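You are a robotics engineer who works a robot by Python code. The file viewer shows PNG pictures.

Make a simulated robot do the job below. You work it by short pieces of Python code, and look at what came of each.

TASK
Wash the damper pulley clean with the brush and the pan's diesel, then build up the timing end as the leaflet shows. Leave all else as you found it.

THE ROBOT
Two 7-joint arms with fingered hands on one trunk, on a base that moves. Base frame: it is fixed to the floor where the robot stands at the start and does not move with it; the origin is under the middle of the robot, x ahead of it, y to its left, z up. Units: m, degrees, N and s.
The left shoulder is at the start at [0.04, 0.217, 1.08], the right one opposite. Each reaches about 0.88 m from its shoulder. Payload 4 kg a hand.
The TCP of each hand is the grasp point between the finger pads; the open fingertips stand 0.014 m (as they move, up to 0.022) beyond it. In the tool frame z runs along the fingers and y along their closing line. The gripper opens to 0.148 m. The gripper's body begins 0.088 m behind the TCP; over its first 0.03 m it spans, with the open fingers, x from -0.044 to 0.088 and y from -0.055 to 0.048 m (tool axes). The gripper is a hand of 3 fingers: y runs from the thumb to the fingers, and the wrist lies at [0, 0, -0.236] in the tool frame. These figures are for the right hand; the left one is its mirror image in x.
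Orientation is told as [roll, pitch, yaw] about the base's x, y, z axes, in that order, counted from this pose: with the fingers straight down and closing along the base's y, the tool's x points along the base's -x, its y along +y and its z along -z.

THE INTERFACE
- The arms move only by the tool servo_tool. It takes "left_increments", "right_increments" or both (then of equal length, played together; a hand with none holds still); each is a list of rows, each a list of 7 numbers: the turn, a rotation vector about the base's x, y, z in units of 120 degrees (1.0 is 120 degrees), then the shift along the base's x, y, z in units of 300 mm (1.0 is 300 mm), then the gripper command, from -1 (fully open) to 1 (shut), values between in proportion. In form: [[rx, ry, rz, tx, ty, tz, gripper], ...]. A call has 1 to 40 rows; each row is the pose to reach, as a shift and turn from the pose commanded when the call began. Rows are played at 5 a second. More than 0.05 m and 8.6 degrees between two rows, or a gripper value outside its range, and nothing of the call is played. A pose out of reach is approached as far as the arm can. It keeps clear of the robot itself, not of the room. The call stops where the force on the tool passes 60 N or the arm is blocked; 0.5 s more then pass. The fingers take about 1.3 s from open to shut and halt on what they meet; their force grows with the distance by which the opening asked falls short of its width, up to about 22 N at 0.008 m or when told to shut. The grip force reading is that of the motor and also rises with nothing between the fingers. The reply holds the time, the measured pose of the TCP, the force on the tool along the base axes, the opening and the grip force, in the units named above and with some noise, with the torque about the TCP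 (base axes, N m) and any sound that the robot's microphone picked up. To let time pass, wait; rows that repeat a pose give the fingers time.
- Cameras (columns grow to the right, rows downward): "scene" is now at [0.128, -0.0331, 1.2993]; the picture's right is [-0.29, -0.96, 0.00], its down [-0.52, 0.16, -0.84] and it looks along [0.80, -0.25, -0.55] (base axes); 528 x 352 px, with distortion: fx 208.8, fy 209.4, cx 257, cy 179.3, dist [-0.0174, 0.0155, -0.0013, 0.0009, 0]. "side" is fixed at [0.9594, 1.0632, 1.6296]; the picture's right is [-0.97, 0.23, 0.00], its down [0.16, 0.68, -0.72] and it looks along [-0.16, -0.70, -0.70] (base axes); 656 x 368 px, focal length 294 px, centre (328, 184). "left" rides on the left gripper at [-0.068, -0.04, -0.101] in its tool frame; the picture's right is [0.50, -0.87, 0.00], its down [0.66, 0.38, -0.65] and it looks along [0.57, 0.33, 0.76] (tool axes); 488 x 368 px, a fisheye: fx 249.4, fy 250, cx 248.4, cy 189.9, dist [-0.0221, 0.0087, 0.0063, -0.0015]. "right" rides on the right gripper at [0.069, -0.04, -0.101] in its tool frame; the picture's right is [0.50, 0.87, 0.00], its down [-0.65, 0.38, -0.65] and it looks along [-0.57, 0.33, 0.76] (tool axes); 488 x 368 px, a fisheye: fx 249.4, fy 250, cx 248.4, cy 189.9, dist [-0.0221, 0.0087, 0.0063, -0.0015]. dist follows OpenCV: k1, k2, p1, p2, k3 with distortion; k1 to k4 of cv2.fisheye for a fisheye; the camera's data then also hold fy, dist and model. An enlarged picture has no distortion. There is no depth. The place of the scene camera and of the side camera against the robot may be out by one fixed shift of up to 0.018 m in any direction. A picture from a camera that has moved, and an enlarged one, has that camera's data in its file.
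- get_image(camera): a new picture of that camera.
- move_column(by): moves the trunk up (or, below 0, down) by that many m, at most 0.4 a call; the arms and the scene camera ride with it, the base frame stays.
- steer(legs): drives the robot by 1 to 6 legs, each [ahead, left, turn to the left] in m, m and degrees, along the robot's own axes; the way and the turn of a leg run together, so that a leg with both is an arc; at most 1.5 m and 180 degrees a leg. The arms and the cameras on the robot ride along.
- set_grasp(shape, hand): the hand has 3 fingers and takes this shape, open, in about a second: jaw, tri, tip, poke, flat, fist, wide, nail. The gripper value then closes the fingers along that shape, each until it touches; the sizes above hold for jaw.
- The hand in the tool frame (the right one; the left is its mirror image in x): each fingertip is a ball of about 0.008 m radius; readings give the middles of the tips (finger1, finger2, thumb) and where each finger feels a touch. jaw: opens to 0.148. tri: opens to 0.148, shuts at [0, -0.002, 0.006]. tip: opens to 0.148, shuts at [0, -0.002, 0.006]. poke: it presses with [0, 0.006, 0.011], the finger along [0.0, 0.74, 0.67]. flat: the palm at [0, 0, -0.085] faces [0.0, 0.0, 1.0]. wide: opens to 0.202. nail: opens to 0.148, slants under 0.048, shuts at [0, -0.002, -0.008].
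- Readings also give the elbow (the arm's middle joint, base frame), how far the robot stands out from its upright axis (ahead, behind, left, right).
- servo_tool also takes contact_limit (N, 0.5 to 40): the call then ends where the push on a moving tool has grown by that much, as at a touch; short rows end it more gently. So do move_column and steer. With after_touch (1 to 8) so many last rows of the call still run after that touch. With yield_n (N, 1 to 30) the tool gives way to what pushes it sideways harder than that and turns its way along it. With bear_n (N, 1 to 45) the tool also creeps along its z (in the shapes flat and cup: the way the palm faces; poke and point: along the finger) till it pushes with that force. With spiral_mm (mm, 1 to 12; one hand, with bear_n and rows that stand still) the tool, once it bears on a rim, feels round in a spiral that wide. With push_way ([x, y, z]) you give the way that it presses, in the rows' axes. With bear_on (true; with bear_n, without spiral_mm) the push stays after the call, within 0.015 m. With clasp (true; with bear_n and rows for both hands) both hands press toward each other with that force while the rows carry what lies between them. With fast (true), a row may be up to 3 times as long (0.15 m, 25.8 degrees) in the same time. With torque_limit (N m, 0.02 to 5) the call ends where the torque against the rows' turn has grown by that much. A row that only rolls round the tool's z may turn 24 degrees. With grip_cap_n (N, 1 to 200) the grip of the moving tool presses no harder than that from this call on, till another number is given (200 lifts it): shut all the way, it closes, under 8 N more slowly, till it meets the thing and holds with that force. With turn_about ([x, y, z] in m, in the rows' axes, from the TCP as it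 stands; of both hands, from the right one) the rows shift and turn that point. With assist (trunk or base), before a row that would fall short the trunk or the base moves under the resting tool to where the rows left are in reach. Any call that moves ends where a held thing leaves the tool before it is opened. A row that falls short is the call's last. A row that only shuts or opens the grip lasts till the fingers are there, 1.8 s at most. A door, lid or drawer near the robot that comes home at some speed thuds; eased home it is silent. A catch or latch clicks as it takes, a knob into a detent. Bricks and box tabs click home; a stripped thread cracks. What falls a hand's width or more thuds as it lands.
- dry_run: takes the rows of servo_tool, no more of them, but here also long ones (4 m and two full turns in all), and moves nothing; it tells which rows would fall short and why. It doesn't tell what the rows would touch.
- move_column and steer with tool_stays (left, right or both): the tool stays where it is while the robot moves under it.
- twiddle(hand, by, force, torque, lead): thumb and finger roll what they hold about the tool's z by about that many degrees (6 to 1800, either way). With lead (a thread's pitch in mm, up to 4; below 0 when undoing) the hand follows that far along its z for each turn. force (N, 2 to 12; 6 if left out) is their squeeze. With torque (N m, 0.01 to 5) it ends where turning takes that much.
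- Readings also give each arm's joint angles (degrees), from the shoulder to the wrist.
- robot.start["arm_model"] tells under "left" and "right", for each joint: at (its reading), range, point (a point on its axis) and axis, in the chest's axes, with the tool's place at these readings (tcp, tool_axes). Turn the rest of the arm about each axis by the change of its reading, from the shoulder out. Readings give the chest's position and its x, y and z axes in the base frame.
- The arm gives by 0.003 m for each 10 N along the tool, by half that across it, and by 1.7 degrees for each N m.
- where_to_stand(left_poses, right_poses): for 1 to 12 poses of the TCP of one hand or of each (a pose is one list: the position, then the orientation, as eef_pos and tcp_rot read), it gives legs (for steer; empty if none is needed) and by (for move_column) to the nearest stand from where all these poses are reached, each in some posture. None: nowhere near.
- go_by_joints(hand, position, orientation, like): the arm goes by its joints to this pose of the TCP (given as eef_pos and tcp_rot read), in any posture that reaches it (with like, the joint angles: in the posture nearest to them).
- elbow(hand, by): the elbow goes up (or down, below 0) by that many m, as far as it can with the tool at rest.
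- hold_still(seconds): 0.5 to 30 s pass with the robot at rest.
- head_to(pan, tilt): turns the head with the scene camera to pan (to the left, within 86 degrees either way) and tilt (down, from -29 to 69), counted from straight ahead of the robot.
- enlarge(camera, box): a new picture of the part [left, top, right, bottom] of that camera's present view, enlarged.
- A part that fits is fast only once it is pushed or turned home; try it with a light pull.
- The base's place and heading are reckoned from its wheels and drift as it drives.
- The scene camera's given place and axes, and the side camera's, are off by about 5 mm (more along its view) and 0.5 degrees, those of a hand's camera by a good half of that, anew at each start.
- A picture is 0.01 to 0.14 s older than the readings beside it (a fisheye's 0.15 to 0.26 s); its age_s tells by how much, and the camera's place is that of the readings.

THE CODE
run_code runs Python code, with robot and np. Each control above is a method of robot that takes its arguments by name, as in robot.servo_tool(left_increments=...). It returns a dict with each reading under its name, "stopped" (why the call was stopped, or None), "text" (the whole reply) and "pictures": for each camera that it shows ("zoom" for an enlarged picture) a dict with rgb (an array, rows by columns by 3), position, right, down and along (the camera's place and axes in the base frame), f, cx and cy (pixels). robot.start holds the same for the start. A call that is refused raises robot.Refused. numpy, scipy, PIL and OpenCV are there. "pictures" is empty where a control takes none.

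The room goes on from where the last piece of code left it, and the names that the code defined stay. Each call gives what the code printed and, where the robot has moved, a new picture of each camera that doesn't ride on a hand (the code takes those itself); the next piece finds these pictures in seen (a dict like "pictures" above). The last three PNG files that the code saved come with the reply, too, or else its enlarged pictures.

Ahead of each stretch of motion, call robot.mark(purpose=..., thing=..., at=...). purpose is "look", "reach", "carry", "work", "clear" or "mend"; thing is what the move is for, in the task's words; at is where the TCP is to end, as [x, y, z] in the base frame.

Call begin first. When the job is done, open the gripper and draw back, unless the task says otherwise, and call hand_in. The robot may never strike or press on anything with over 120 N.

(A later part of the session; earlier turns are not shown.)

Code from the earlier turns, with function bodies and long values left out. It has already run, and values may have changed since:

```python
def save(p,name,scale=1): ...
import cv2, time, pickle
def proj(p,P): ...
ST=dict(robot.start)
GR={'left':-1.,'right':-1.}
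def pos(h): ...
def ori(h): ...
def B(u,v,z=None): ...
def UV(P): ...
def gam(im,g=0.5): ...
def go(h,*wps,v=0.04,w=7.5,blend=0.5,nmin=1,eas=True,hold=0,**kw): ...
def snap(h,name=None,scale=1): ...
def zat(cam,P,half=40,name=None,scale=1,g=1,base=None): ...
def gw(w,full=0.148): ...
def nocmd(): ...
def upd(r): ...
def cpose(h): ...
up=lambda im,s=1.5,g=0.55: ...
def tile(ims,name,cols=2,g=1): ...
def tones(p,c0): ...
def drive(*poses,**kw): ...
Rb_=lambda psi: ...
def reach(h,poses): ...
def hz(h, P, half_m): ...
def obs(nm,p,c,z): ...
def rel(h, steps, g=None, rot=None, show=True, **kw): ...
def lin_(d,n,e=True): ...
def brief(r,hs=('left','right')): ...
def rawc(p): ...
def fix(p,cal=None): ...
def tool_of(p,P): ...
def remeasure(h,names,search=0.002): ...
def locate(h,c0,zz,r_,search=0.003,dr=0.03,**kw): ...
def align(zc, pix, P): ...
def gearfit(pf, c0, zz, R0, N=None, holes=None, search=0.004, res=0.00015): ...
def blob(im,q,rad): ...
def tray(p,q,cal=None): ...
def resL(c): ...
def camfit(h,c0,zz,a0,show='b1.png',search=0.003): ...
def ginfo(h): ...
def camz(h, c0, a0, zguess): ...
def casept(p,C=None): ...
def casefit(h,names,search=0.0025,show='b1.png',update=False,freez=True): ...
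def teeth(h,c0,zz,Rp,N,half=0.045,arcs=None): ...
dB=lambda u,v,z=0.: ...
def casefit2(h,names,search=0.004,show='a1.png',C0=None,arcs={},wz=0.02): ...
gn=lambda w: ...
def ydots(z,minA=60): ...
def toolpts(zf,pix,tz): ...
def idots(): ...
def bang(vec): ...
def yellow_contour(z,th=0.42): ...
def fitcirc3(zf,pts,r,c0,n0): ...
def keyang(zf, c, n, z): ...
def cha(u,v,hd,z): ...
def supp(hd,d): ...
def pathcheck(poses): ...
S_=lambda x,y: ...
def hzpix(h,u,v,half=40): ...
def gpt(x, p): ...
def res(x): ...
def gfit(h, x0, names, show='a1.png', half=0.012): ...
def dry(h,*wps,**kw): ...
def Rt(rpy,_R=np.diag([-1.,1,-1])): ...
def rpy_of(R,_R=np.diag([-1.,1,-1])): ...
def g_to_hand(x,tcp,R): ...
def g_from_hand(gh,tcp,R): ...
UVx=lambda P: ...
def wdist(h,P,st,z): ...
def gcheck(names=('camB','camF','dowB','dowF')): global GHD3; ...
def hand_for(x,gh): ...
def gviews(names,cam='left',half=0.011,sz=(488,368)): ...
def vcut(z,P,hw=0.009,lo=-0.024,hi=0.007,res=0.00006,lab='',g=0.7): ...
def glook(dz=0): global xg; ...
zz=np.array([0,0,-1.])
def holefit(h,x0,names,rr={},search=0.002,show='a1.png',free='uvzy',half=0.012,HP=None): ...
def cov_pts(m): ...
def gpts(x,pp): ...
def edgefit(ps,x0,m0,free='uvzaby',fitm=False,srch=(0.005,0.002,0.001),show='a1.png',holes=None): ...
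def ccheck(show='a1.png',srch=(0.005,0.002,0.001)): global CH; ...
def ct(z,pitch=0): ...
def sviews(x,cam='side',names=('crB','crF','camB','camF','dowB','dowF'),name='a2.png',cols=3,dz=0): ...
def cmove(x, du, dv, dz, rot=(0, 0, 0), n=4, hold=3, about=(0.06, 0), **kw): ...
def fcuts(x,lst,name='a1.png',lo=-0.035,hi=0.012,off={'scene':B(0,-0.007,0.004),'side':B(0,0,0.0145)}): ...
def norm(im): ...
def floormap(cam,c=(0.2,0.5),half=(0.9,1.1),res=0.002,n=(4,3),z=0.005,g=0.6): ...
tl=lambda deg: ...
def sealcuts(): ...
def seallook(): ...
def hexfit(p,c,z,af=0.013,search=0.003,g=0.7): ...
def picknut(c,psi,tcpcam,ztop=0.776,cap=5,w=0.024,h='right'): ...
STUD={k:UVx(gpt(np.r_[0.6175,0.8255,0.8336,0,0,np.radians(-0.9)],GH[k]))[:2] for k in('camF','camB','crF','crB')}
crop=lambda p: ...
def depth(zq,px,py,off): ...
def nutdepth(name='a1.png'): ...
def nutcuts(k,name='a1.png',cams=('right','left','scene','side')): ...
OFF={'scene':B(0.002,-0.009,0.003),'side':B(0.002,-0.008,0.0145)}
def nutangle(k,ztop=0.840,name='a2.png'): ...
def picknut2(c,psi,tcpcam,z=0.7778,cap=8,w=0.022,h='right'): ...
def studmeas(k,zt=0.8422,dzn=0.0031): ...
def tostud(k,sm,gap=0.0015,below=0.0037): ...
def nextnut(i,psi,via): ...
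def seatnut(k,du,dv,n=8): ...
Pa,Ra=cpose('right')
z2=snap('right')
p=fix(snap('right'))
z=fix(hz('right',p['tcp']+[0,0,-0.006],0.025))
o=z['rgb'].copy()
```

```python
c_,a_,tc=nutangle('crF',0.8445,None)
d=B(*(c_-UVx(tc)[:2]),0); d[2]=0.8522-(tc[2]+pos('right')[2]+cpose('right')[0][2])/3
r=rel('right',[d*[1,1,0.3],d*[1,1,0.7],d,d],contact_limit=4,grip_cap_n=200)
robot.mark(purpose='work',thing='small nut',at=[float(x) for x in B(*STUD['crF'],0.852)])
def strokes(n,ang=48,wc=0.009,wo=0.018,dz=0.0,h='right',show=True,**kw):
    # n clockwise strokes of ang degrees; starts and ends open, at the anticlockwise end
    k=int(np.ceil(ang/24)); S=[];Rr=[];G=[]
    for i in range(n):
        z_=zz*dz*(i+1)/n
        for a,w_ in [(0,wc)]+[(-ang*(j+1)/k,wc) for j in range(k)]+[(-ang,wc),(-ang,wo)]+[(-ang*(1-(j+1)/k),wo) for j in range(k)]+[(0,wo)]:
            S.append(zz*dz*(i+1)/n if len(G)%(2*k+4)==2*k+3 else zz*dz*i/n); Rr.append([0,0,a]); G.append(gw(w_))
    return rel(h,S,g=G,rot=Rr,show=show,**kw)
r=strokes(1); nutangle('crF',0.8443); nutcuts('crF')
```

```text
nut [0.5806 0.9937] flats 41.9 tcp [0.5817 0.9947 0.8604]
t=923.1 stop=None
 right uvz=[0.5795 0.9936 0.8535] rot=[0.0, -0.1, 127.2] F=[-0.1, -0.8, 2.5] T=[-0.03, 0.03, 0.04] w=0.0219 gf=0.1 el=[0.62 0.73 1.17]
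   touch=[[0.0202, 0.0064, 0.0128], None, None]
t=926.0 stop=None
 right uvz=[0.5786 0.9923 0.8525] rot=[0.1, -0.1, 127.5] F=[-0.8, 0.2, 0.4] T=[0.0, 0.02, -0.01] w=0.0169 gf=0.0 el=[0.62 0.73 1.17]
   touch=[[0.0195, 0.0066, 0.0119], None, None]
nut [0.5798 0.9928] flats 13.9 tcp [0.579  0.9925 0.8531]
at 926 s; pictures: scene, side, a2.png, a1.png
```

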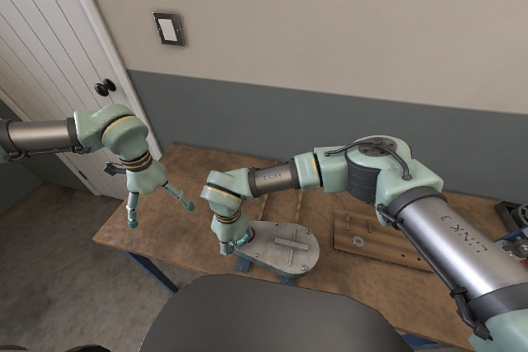

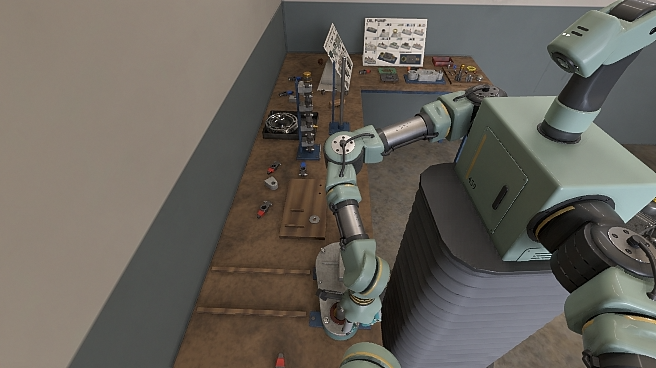

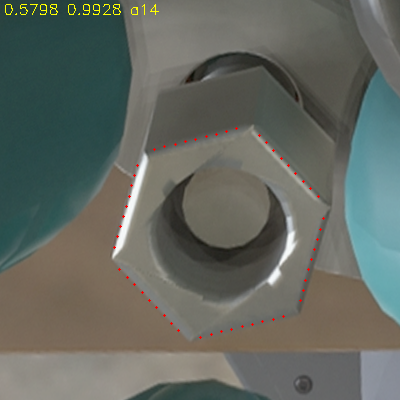

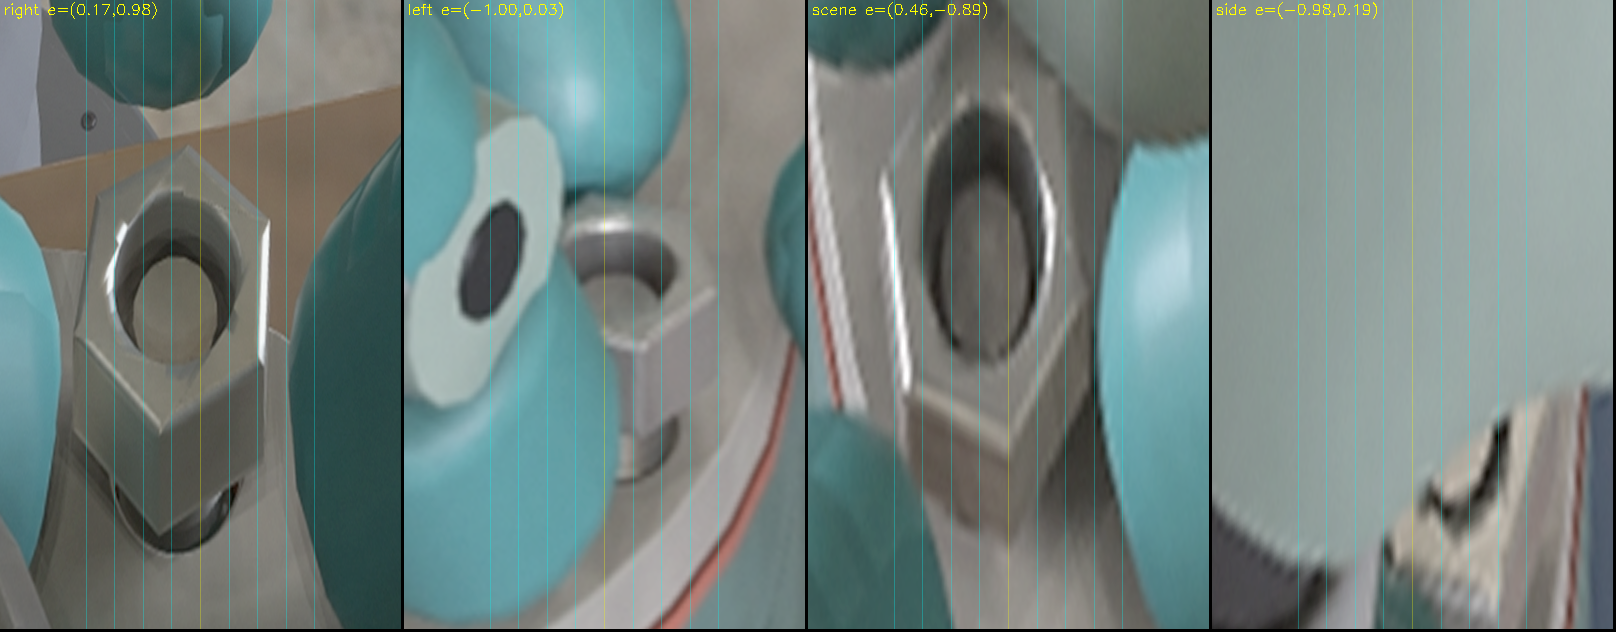

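```python
def orbit(norb,e=0.0045,w=0.018,dz=0.0,nper=10,shift=np.zeros(3),turn=0,h='right',show=True,**kw):
    n=int(round(norb*nper)); S=[];Rr=[]
    for i in range(1,n+3):
        a=2*np.pi*i/nper; ee=e*min(1,i/2.0,max(0,(n+1.0-i)/1.5)); s=min(1,i/2.0)
        S.append(shift*s+B(ee*np.cos(a),ee*np.sin(a),-dz*min(1,i/n))); Rr.append([0,0,turn*min(1,i/4.0)])
    return rel(h,S,g=gw(w),rot=Rr,show=show,**kw)
r=rel('right',[B(0.0006,0.0003,0)*s for s in(0.3,0.7,1)],g=gw(0.018),rot=[[0,0,-8],[0,0,-16],[0,0,-24]],show=False)
r=orbit(2.0,dz=0.0003); r=rel('right',[zz*0],show=False)
nutangle('crF',0.8435); nutcuts('crF')
```

```text
t=932.0 stop=None
 right uvz=[0.5828 0.9928 0.8515] rot=[0.0, 0.0, 103.4] F=[-0.5, -0.4, 0.7] T=[0.01, 0.04, 0.0] w=0.0163 gf=0.0 el=[0.62 0.73 1.16]
nut [0.5813 0.9944] flats 11.2 tcp [0.584  0.9934 0.8526]
at 932 s; pictures: scene, side, a2.png, a1.png
```

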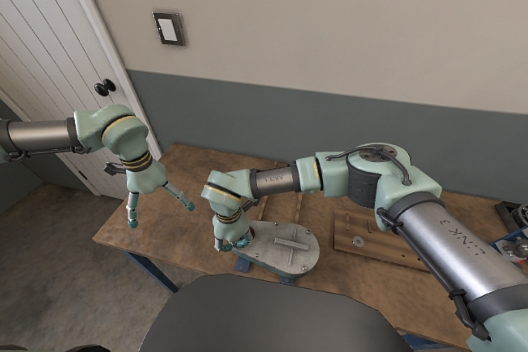

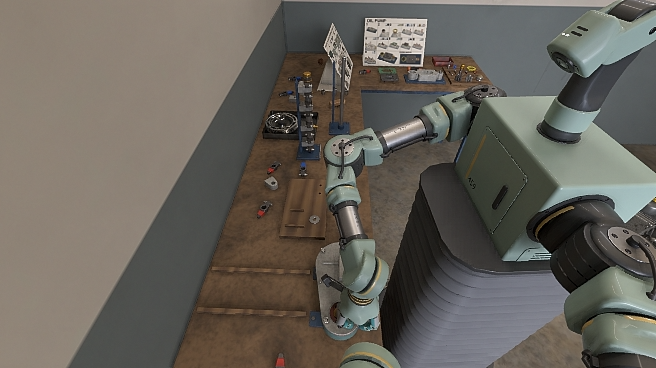

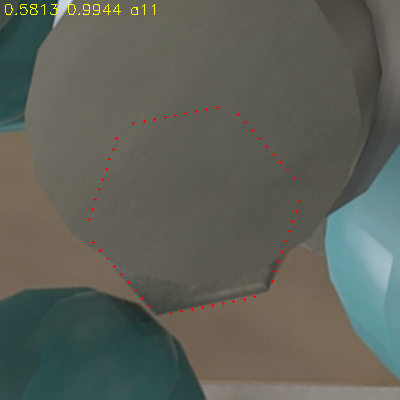

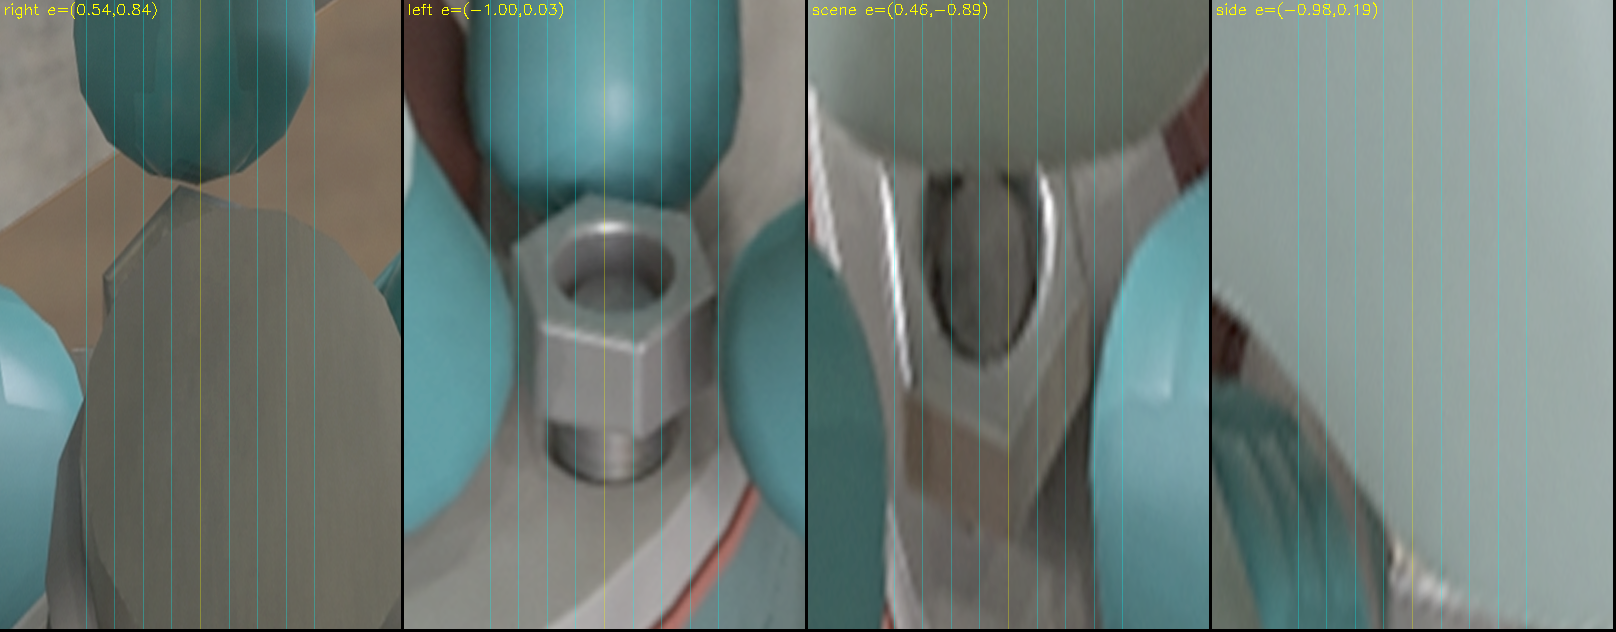

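```python
r=orbit(2.0,e=0.007,w=0.013,nper=12); r=rel('right',[zz*0],g=gw(0.018),show=False)
nutcuts('crF')
```

```text
t=937.8 stop=None
 right uvz=[0.5825 0.993  0.8517] rot=[-0.1, 0.0, 103.4] F=[-0.2, 0.8, -0.2] T=[0.03, 0.0, -0.03] w=0.0126 gf=0.1 el=[0.62 0.73 1.16]
   touch=[None, [-0.0057, 0.0036, 0.0082], [-0.0007, -0.0069, 0.0078]]
at 938 s; pictures: scene, side, a1.png
```

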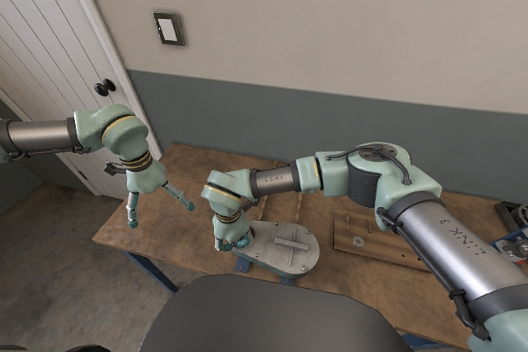

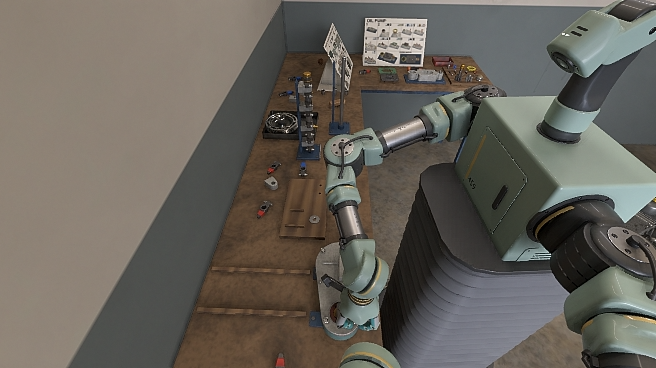

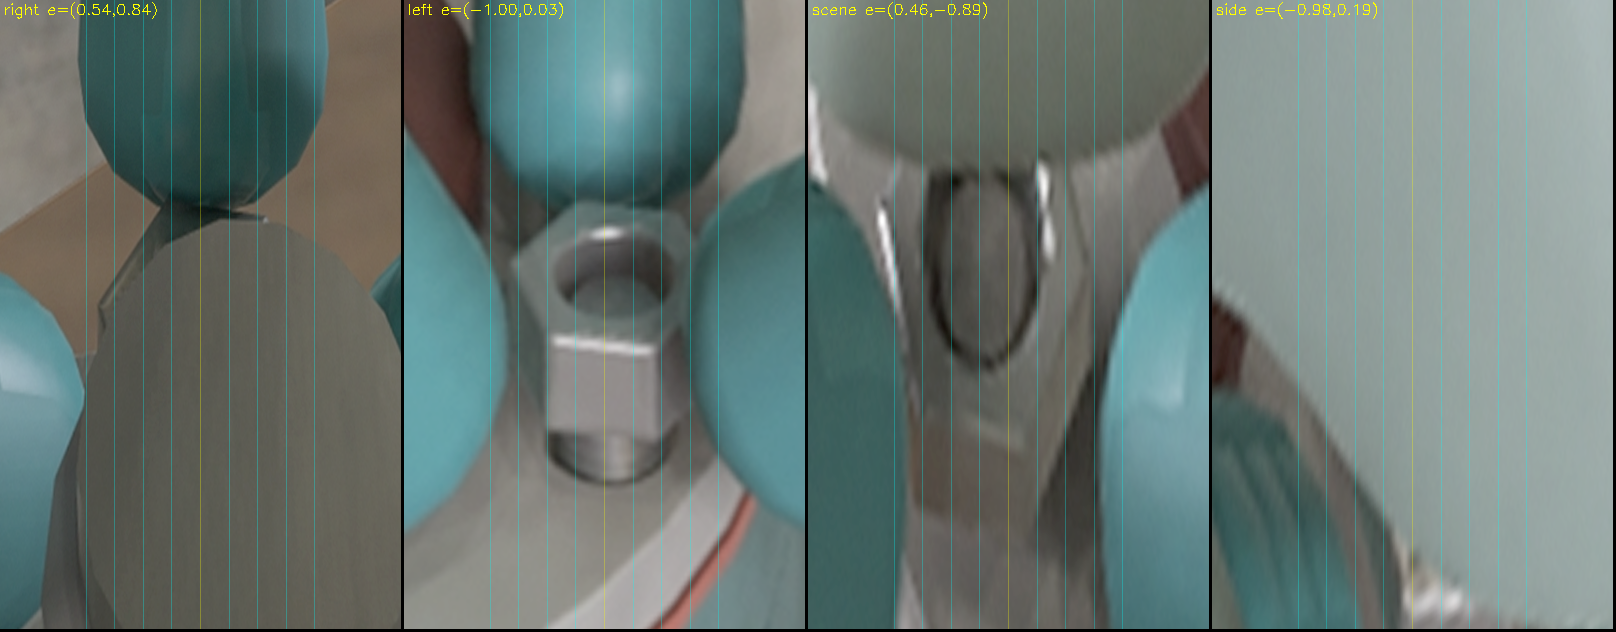

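```python
def gapview(k,name='a1.png',cams=('left','scene')):
    P=B(*STUD[k],0.8422); ims=[]
    for cam in cams:
        if cam in('left','right'): z_=fix(hz(cam,P,0.015)); Pq=P
        else: Pq=P+OFF[cam]; z_=zat(cam,Pq,half=(14,11))
        ims.append(vcut(z_,Pq,hw=0.014,lo=-0.02,hi=0.016,res=0.00007,lab=cam,g=0.7))
    return ims
def spin(k,norb=3,calls=1,**kw):
    ims=[]
    for i in range(calls):
        r=orbit(norb,**kw); ims+=gapview(k,cams=('left',))
        if r['stopped']: break
    tile(ims,'a1.png',4); return r
r=spin('crF',3,2,e=0.009,w=0.013,nper=12,dz=0.0003,shift=B(-0.0003,0.0003,0))
```

```text
t=940.8 stop=stopped in row 10 (right hand): the held thing left the tool; the commanded
 right uvz=[0.5789 0.9891 0.8559] rot=[-0.6, -0.3, 103.5] F=[0.3, 0.0, 2.3] T=[-0.03, 0.0, -0.02] w=0.0113 gf=0.1 el=[0.62 0.72 1.16]
   touch=[None, None, [-0.0003, -0.0113, 0.0127]]
at 941 s; pictures: scene, side, a1.png
```

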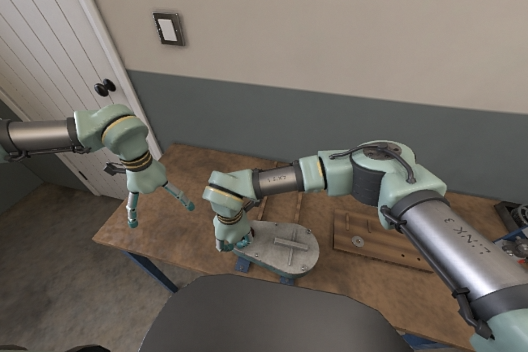

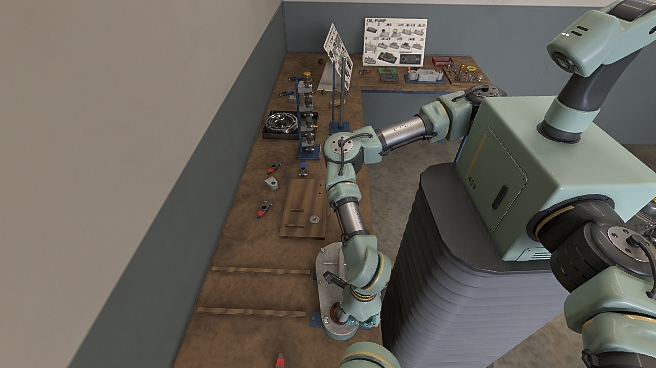

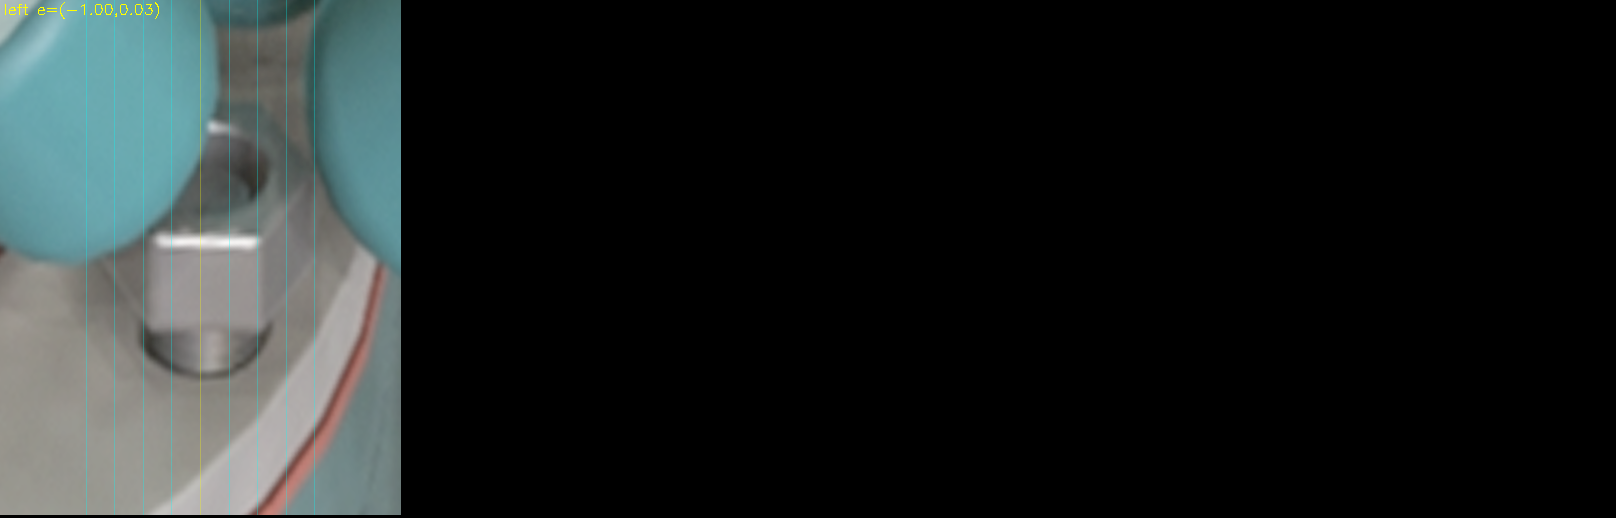

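```python
nocmd(); Pa,Ra=cpose('right')
r=go('right',(B(0.5812,0.9935,0.8575),Rb_(131),gw(0.02)),(B(0.5812,0.9935,0.8522),Rb_(143),gw(0.02)),v=0.004,w=8,hold=2)
ims=gapview('crF',cams=('right','left')); nutangle('crF',0.8435,None)
r=strokes(4,wo=0.02); nutangle('crF',0.8430,None); ims+=gapview('crF',cams=('right','left')); tile(ims,'a1.png',4)
```

```text
t=942.2 stop=None
 right uvz=[0.5803 0.9947 0.8522] rot=[0.3, 0.0, 127.5] F=[-0.5, -0.46, 0.31] T=[-0.01, 0.02, -0.01] w=0.0199 gf=0.0 el=[0.62 0.73 1.18]
   touch=[[0.0197, 0.0068, 0.0118], None, None]
nut [0.5808 0.9939] flats 27.3 tcp [0.5798 0.9947 0.8532]
t=953.4 stop=None
 right uvz=[0.5804 0.9932 0.8534] rot=[0.2, -0.4, 127.3] F=[0.3, 0.8, 0.0] T=[0.01, -0.03, 0.02] w=0.0191 gf=0.0 el=[0.62 0.73 1.18]
nut [0.5804 0.9942] flats 46.2 tcp [0.5792 0.9943 0.8539]
at 953 s; pictures: scene, side, a1.png
```

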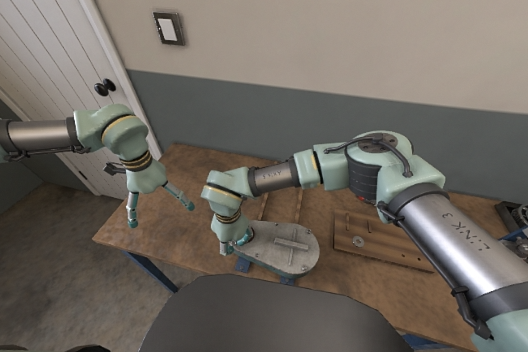

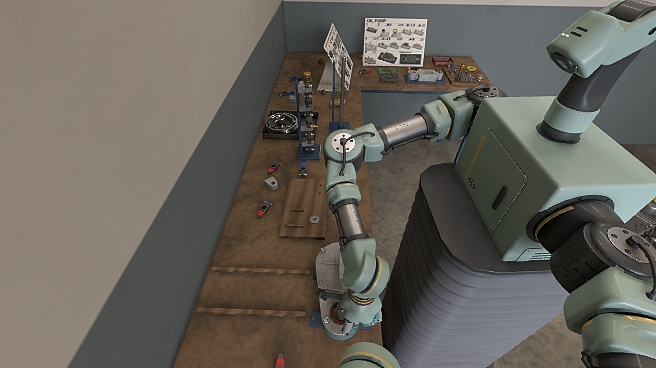

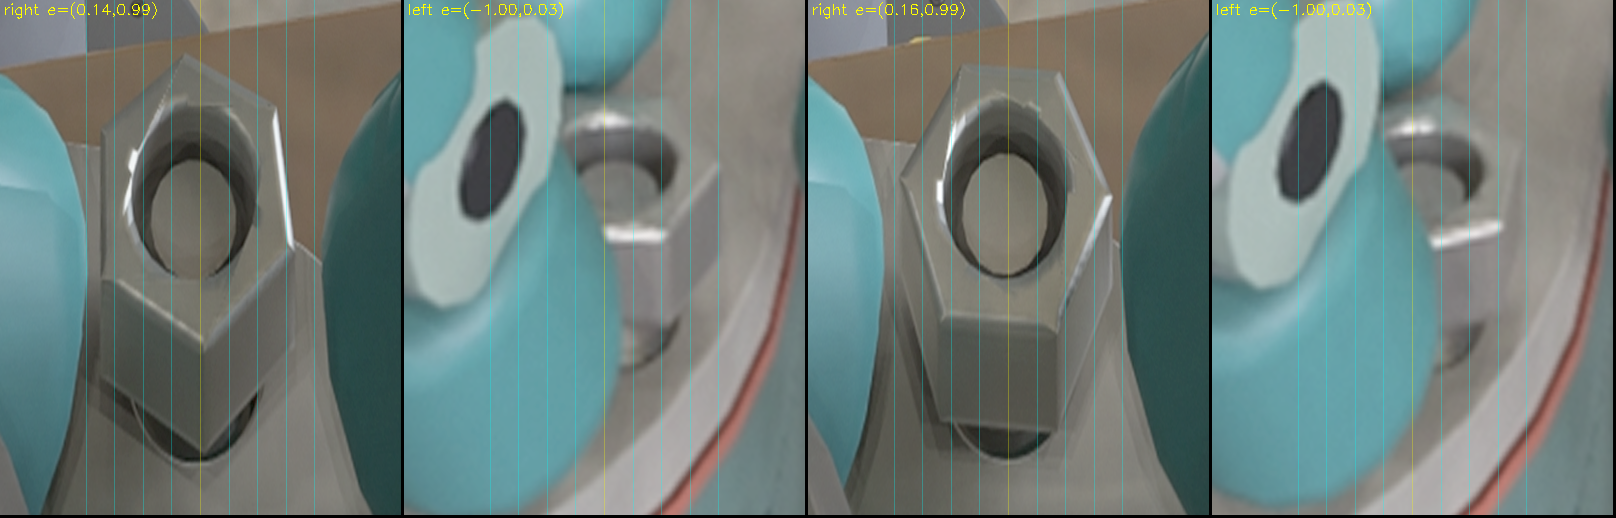

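```python
ims=[]
for i in range(3):
    r=strokes(5,wo=0.019,wc=0.0085-0.0005*i,dz=0.0003,show=(i==2)); c_,a_,tc=nutangle('crF',0.8425-0.0007*i,None); ims+=gapview('crF',cams=('right',))
    if r['stopped']: brief(r,('right',)); break
ims+=gapview('crF',cams=('left',)); tile(ims,'a1.png',4)
```

```text
nut [0.5797 0.9931] flats 52.7 tcp [0.5791 0.9939 0.8523]
nut [0.5804 0.9942] flats 27.8 tcp [0.5803 0.9953 0.8526]
t=995.5 stop=None
 right uvz=[0.5801 0.9938 0.8528] rot=[0.2, -0.1, 127.4] F=[-2.4, 0.8, -1.0] T=[0.01, -0.02, -0.04] w=0.0182 gf=0.1 el=[0.62 0.73 1.19]
   touch=[[0.0219, 0.0099, 0.0113], None, None]
nut [0.5803 0.9918] flats 6.2 tcp [0.5795 0.992  0.8513]
at 996 s; pictures: scene, side, a1.png
```

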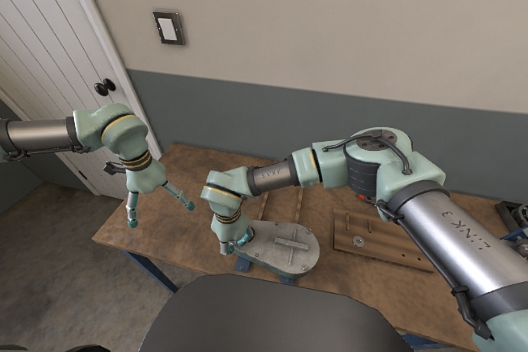

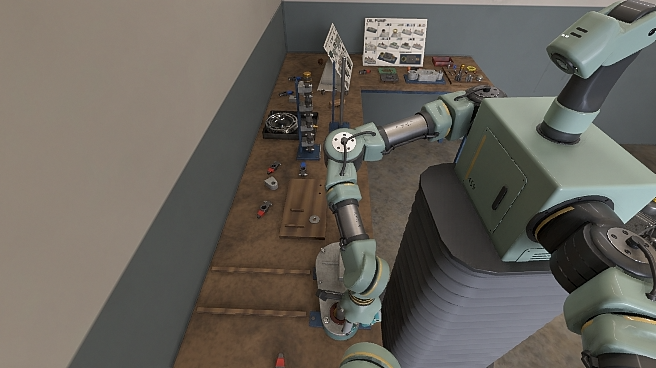

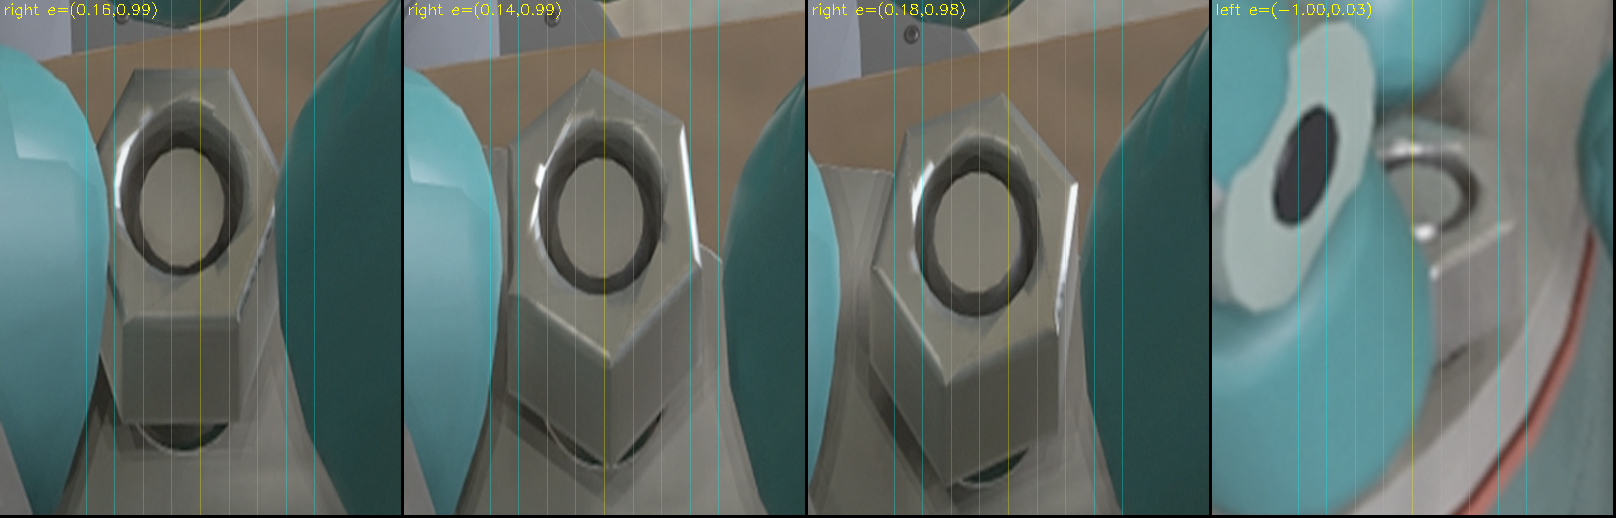

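```python
def dabs(n,ang=48,depth=0.0075,w=0.008,dz=0.0,h='right',show=True,**kw):
    # starts and ends lifted, at the anticlockwise end
    k=int(np.ceil(ang/24)); S=[];Rr=[]
    for i in range(n):
        z0=dz*i/n; seq=[(0.75*depth,0),(depth,0)]+[(depth,-ang*(j+1)/k) for j in range(k)]+[(depth,-ang),(0,-ang),(0,-ang)]+[(0,-ang*(1-(j+1)/k)) for j in range(k)]+[(0,0)]
        for d_,a in seq: S.append(zz*(z0+d_)); Rr.append([0,0,a])
    return rel(h,S,g=gw(w),rot=Rr,show=show,**kw)
Pa,Ra=cpose('right'); d=B(0.0006,0,0.857-Pa[2]); print(UV(Pa))
r=rel('right',[d,d],g=[gw(0.018),gw(0.008)],show=False)
r=dabs(4,dz=0.0004); c_,a_,tc=nutangle('crF',0.8418,None); tile(gapview('crF',cams=('right','left','scene')),'a1.png',4)
```

```text
[0.5805 0.9938 0.8531]
t=1006.0 stop=None
 right uvz=[0.5812 0.9934 0.8555] rot=[0.3, 0.0, 127.3] F=[-0.6, -0.4, -0.2] T=[0.03, -0.02, 0.01] w=0.0096 gf=0.1 el=[0.62 0.73 1.19]
nut [0.5802 0.9965] flats 30.0 tcp [0.5811 0.9932 0.8554]
at 1006 s; pictures: scene, side, a1.png
```

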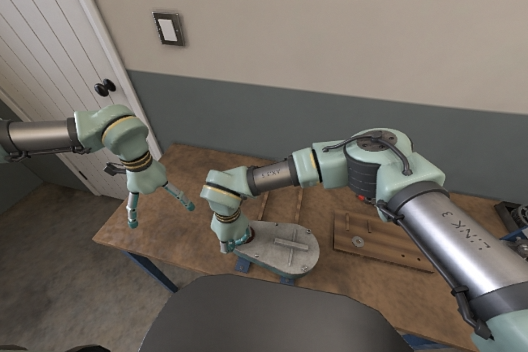

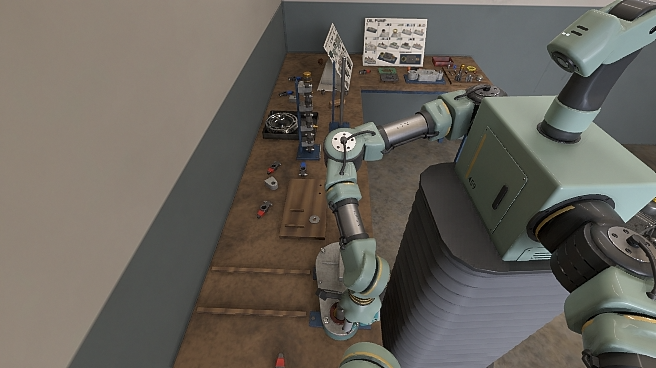

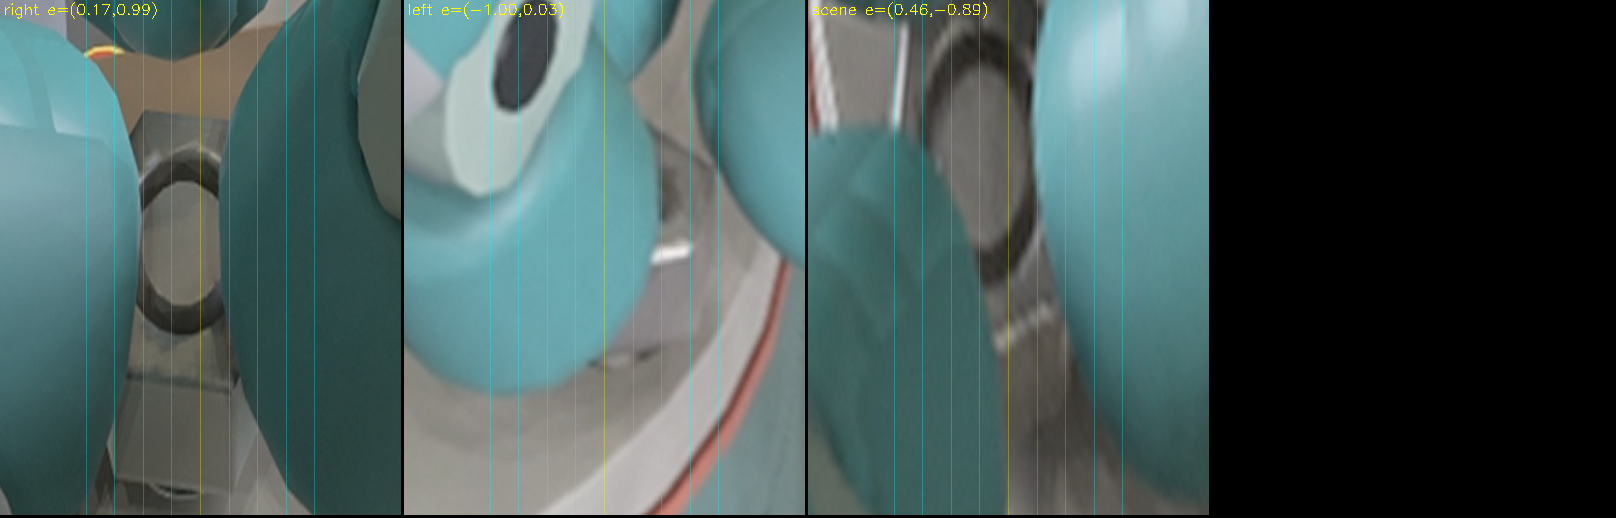

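```python
import inspect
print(STUD)
print(brief() if False else '')
```

```text
{'camF': array([0.5603, 0.7862]), 'camB': array([0.6724, 0.7841]), 'crF': array([0.582, 0.994]), 'crB': array([0.6578, 0.9928])}
at 1006 s; pictures: none, as the robot has not moved
```

```python
r=upd(robot.get_image(camera='right')); print(r['text'])
nutcuts('crF')
pR=snap('right'); pL=snap('left')
tile([pR['rgb'],pL['rgb']],'a2.png',2)
```

```text
taken
at 1006 s; pictures: a1.png, a2.png
```

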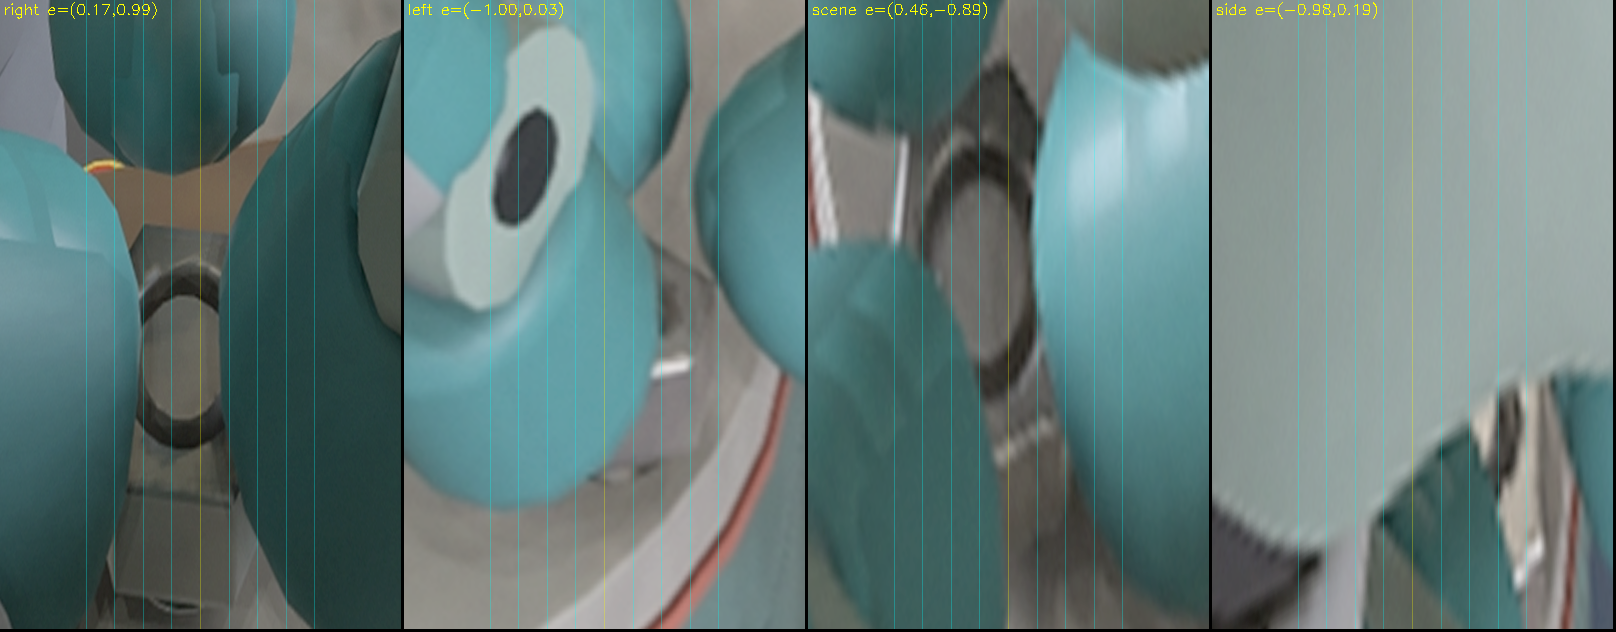

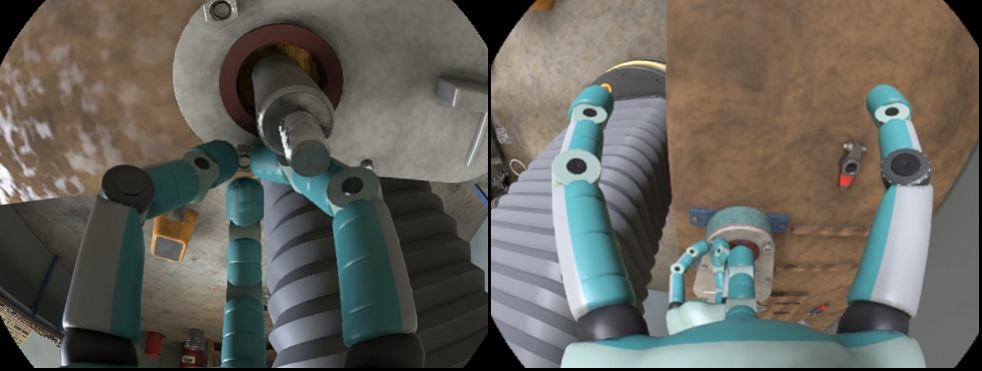

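```python
def strokes2(n,ang=48,wc=0.008,wo=0.017,dip=0.003,dz=0.0,z0=0.0,h='right',show=True,**kw):
    k=int(np.ceil(ang/24)); S=[];Rr=[];G=[]
    for i in range(n):
        zb=z0+dz*i/n
        seq=[(dip,0,wc),(dip,0,wc)]+[(dip,-ang*(j+1)/k,wc) for j in range(k)]+[(dip,-ang,wc),(0,-ang,wo),(0,-ang,wo)]+[(0,-ang*(1-(j+1)/k),wo) for j in range(k)]+[(0,0,wo)]
        for d_,a,w_ in seq: S.append(zz*(zb+d_)); Rr.append([0,0,a]); G.append(gw(w_))
    return rel(h,S,g=G,rot=Rr,show=show,**kw)
print(UV(pos('right')), rpy_of(ori('right')), UV(cpose('right')[0]))
c0,a0,_=nutangle('crF',0.8422,'a1.png')
robot.mark(purpose='work',thing='cover nut (front, crank end)',at=list(B(0.581,0.9935,0.8505)))
r=strokes2(1,z0=0.002)
print(r['text'])
c1,a1,_=nutangle('crF',0.8422,'a2.png')
```

```text
[0.5812 0.9934 0.8555] [  0.3   0.  127.3] [0.5818 0.9935 0.8549]
nut [0.5792 0.9964] flats 33.7 tcp [0.5811 0.9932 0.8554]
t=1008.4 stop=None
 right uvz=[0.5809 0.994  0.8526] rot=[0.0, 0.2, 127.4] F=[-0.9, 0.0, 0.4] T=[-0.03, 0.01, -0.01] w=0.0183 gf=0.0 el=[0.62 0.73 1.19]
   touch=[[0.0182, 0.0059, 0.013], None, None]
t: 1008.4
left_eef_pos: [0.8982, 0.9976, 0.9499]
left_tcp_rot: [0.3, -0.4, 109.7]
left_ft_force: [-0.3, 0.0, -0.3]
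left_ft_torque: [0.0, -0.02, -0.01]
left_gripper_width: 0.1481
left_gripper_force: 0.0
left_shape: jaw
left_fingertips: [[-0.0724, 0.0412, 0.006], [0.0712, 0.0407, 0.0059], [0.0004, -0.0822, 0.0059]]
left_joint angles: [95.1, 66.6, -106.7, 119.5, -122.7, 94.5, 56.0]
left_elbow: [0.751, 1.2289, 1.2452]
right_eef_pos: [0.8254, 0.8026, 0.8526]
right_tcp_rot: [0.0, 0.2, 127.4]
right_ft_force: [-0.9, 0.0, 0.4]
right_ft_torque: [-0.03, 0.01, -0.01]
right_gripper_width: 0.0183
right_gripper_force: 0.0
right_shape: tip
right_fingertips: [[0.0138, 0.0086, 0.0055], [-0.0146, 0.008, 0.0053], [-0.0001, -0.0164, 0.006]]
right_touch: [[0.0182, 0.0059, 0.013], -, -]
right_joint angles: [83.4, -10.4, -111.0, 89.5, -121.1, 83.3, 29.5]
right_elbow: [0.7942, 0.5376, 1.1879]
right joints allow a turn about the tool's z of: [170.0, -200.0]
trunk travel left (down, up): [-0.409, 0.096]
robot x, y, heading: [0.4318, 0.7376, -11.7]
stands out: [0.484, 0.276, 0.615, 0.278]
chest position: [0.4413, 0.7427, 1.2384]
chest axes: [[0.9794, -0.2018, -0.0039], [0.2018, 0.9794, -0.0023], [0.0043, 0.0015, 1.0]]
head pan, tilt: [10.0, 48.0]
stops so far: 3, the hardest at 73 N
nut [0.5818 0.9928] flats 23.6 tcp [0.5817 0.9938 0.8527]
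at 1008 s; pictures: scene, side, a1.png, a2.png
```

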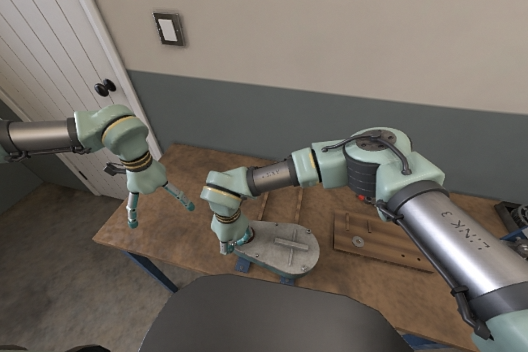

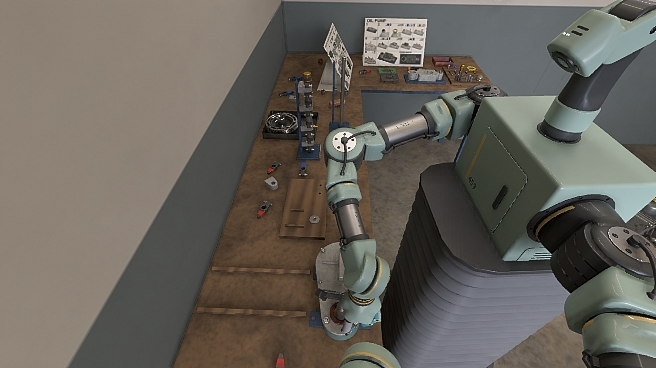

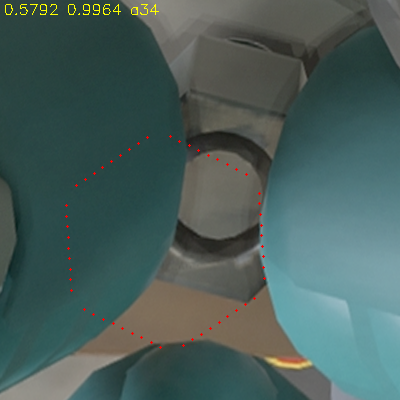

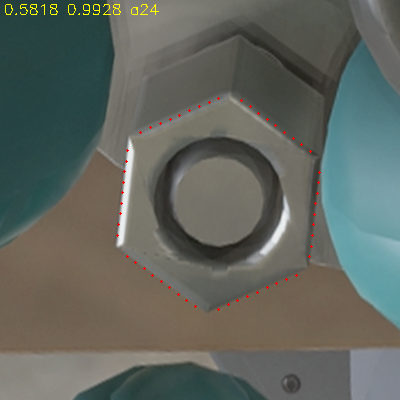

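```python
def tch(h='right'): print('   z %.4f w %.4f gf %.1f F'%(pos(h)[2],ST[h+'_gripper_width'],ST[h+'_gripper_force']),ST[h+'_ft_force'],'T',ST[h+'_ft_torque'],'tips',ST[h+'_fingertips'],'touch',ST[h+'_touch'])
h='right'
rel(h,[zz*0.002,zz*0.003],g=gw(0.008),rot=[[0,0,-4],[0,0,-4]],show=False); tch()
zA=fix(hz('right',B(*STUD['crF'],0.8422),0.015))
rel(h,[zz*0,zz*0],rot=[[0,0,-20],[0,0,-40]],show=False); tch()
zB=fix(hz('right',B(*STUD['crF'],0.8422),0.015))
rel(h,[-zz*0.003,-zz*0.003],g=gw(0.017),show=False); tch()
nutangle('crF',0.8422,'a1.png')
rel(h,[zz*0,zz*0],rot=[[0,0,20],[0,0,40]],show=False); tch()
nutangle('crF',0.8422,'a2.png')
tile([gam(zA['rgb'],0.7),gam(zB['rgb'],0.7)],'a3.png',2)
```

```text
z 0.8526 w 0.0117 gf 7.3 F [-0.3, -0.5, 4.6] T [-0.02, -0.02, -0.01] tips [[0.0081, 0.0053, 0.0043], [-0.0081, 0.0056, 0.0038], [0.0001, -0.0101, 0.0048]] touch [[0.0069, 0.0031, 0.0131], [-0.0048, 0.0033, 0.0115], [0.0001, -0.0077, 0.0099]]
   z 0.8512 w 0.0114 gf 10.3 F [-1.3, -0.3, 6.1] T [-0.03, 0.0, 0.01] tips [[0.0079, 0.0032, 0.0043], [-0.0054, 0.0057, 0.0034], [-0.0005, -0.0081, 0.0036]] touch [[0.0055, 0.0001, 0.0101], [-0.0035, 0.0027, 0.0105], [0.0, -0.007, 0.0091]]
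   z 0.8523 w 0.0165 gf 0.1 F [0.5, 0.5, 0.2] T [0.02, 0.04, -0.02] tips [[0.0139, 0.0079, 0.0068], [-0.0139, 0.0081, 0.0057], [-0.0004, -0.0163, 0.006]] touch [None, None, [0.0054, -0.0205, 0.0131]]
nut [0.5805 0.9935] flats 9.3 tcp [0.5805 0.9932 0.8538]
   z 0.8523 w 0.0171 gf 0.1 F [0.3, -0.3, 0.4] T [0.04, 0.01, -0.01] tips [[0.0139, 0.0079, 0.0068], [-0.0139, 0.0081, 0.0057], [0.0, -0.0173, 0.0053]] touch None
nut [0.5808 0.9923] flats 11.7 tcp [0.5801 0.9935 0.8532]
at 1012 s; pictures: scene, side, a1.png, a2.png, a3.png
```

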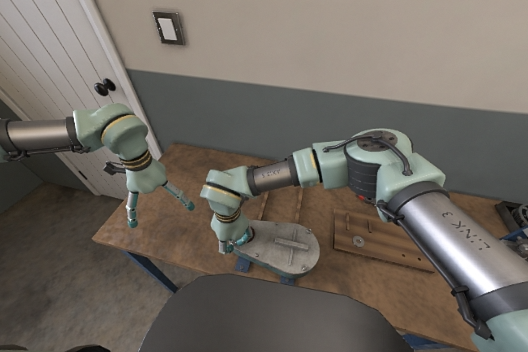

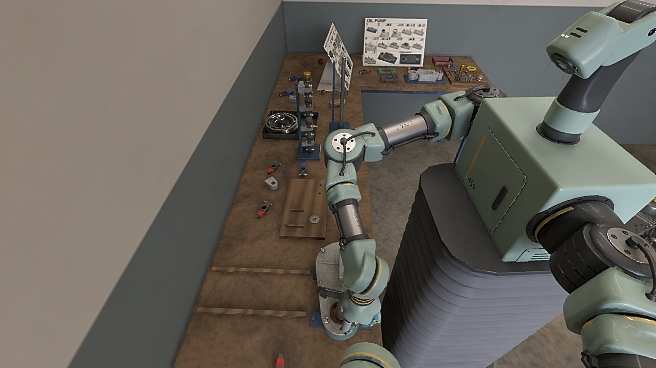

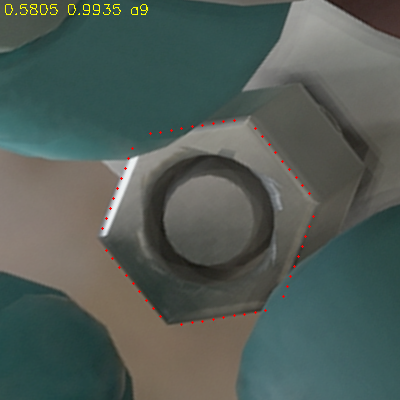

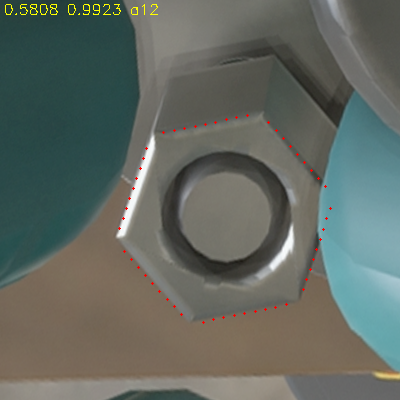

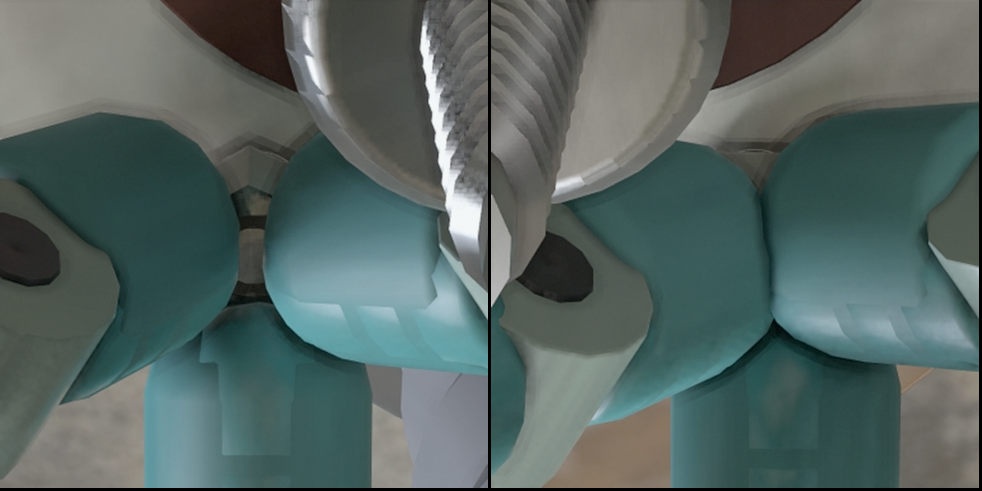

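```python
nutcuts('crF')
zl=fix(hz('left',B(*STUD['crF'],0.8422),0.05))
zs=zat('scene',B(*STUD['crF'],0.85)+OFF['scene'],half=(30,22))
tile([gam(zl['rgb'],0.7),gam(zs['rgb'],0.7)],'a2.png',2)
```

```text
at 1012 s; pictures: a1.png, a2.png
```

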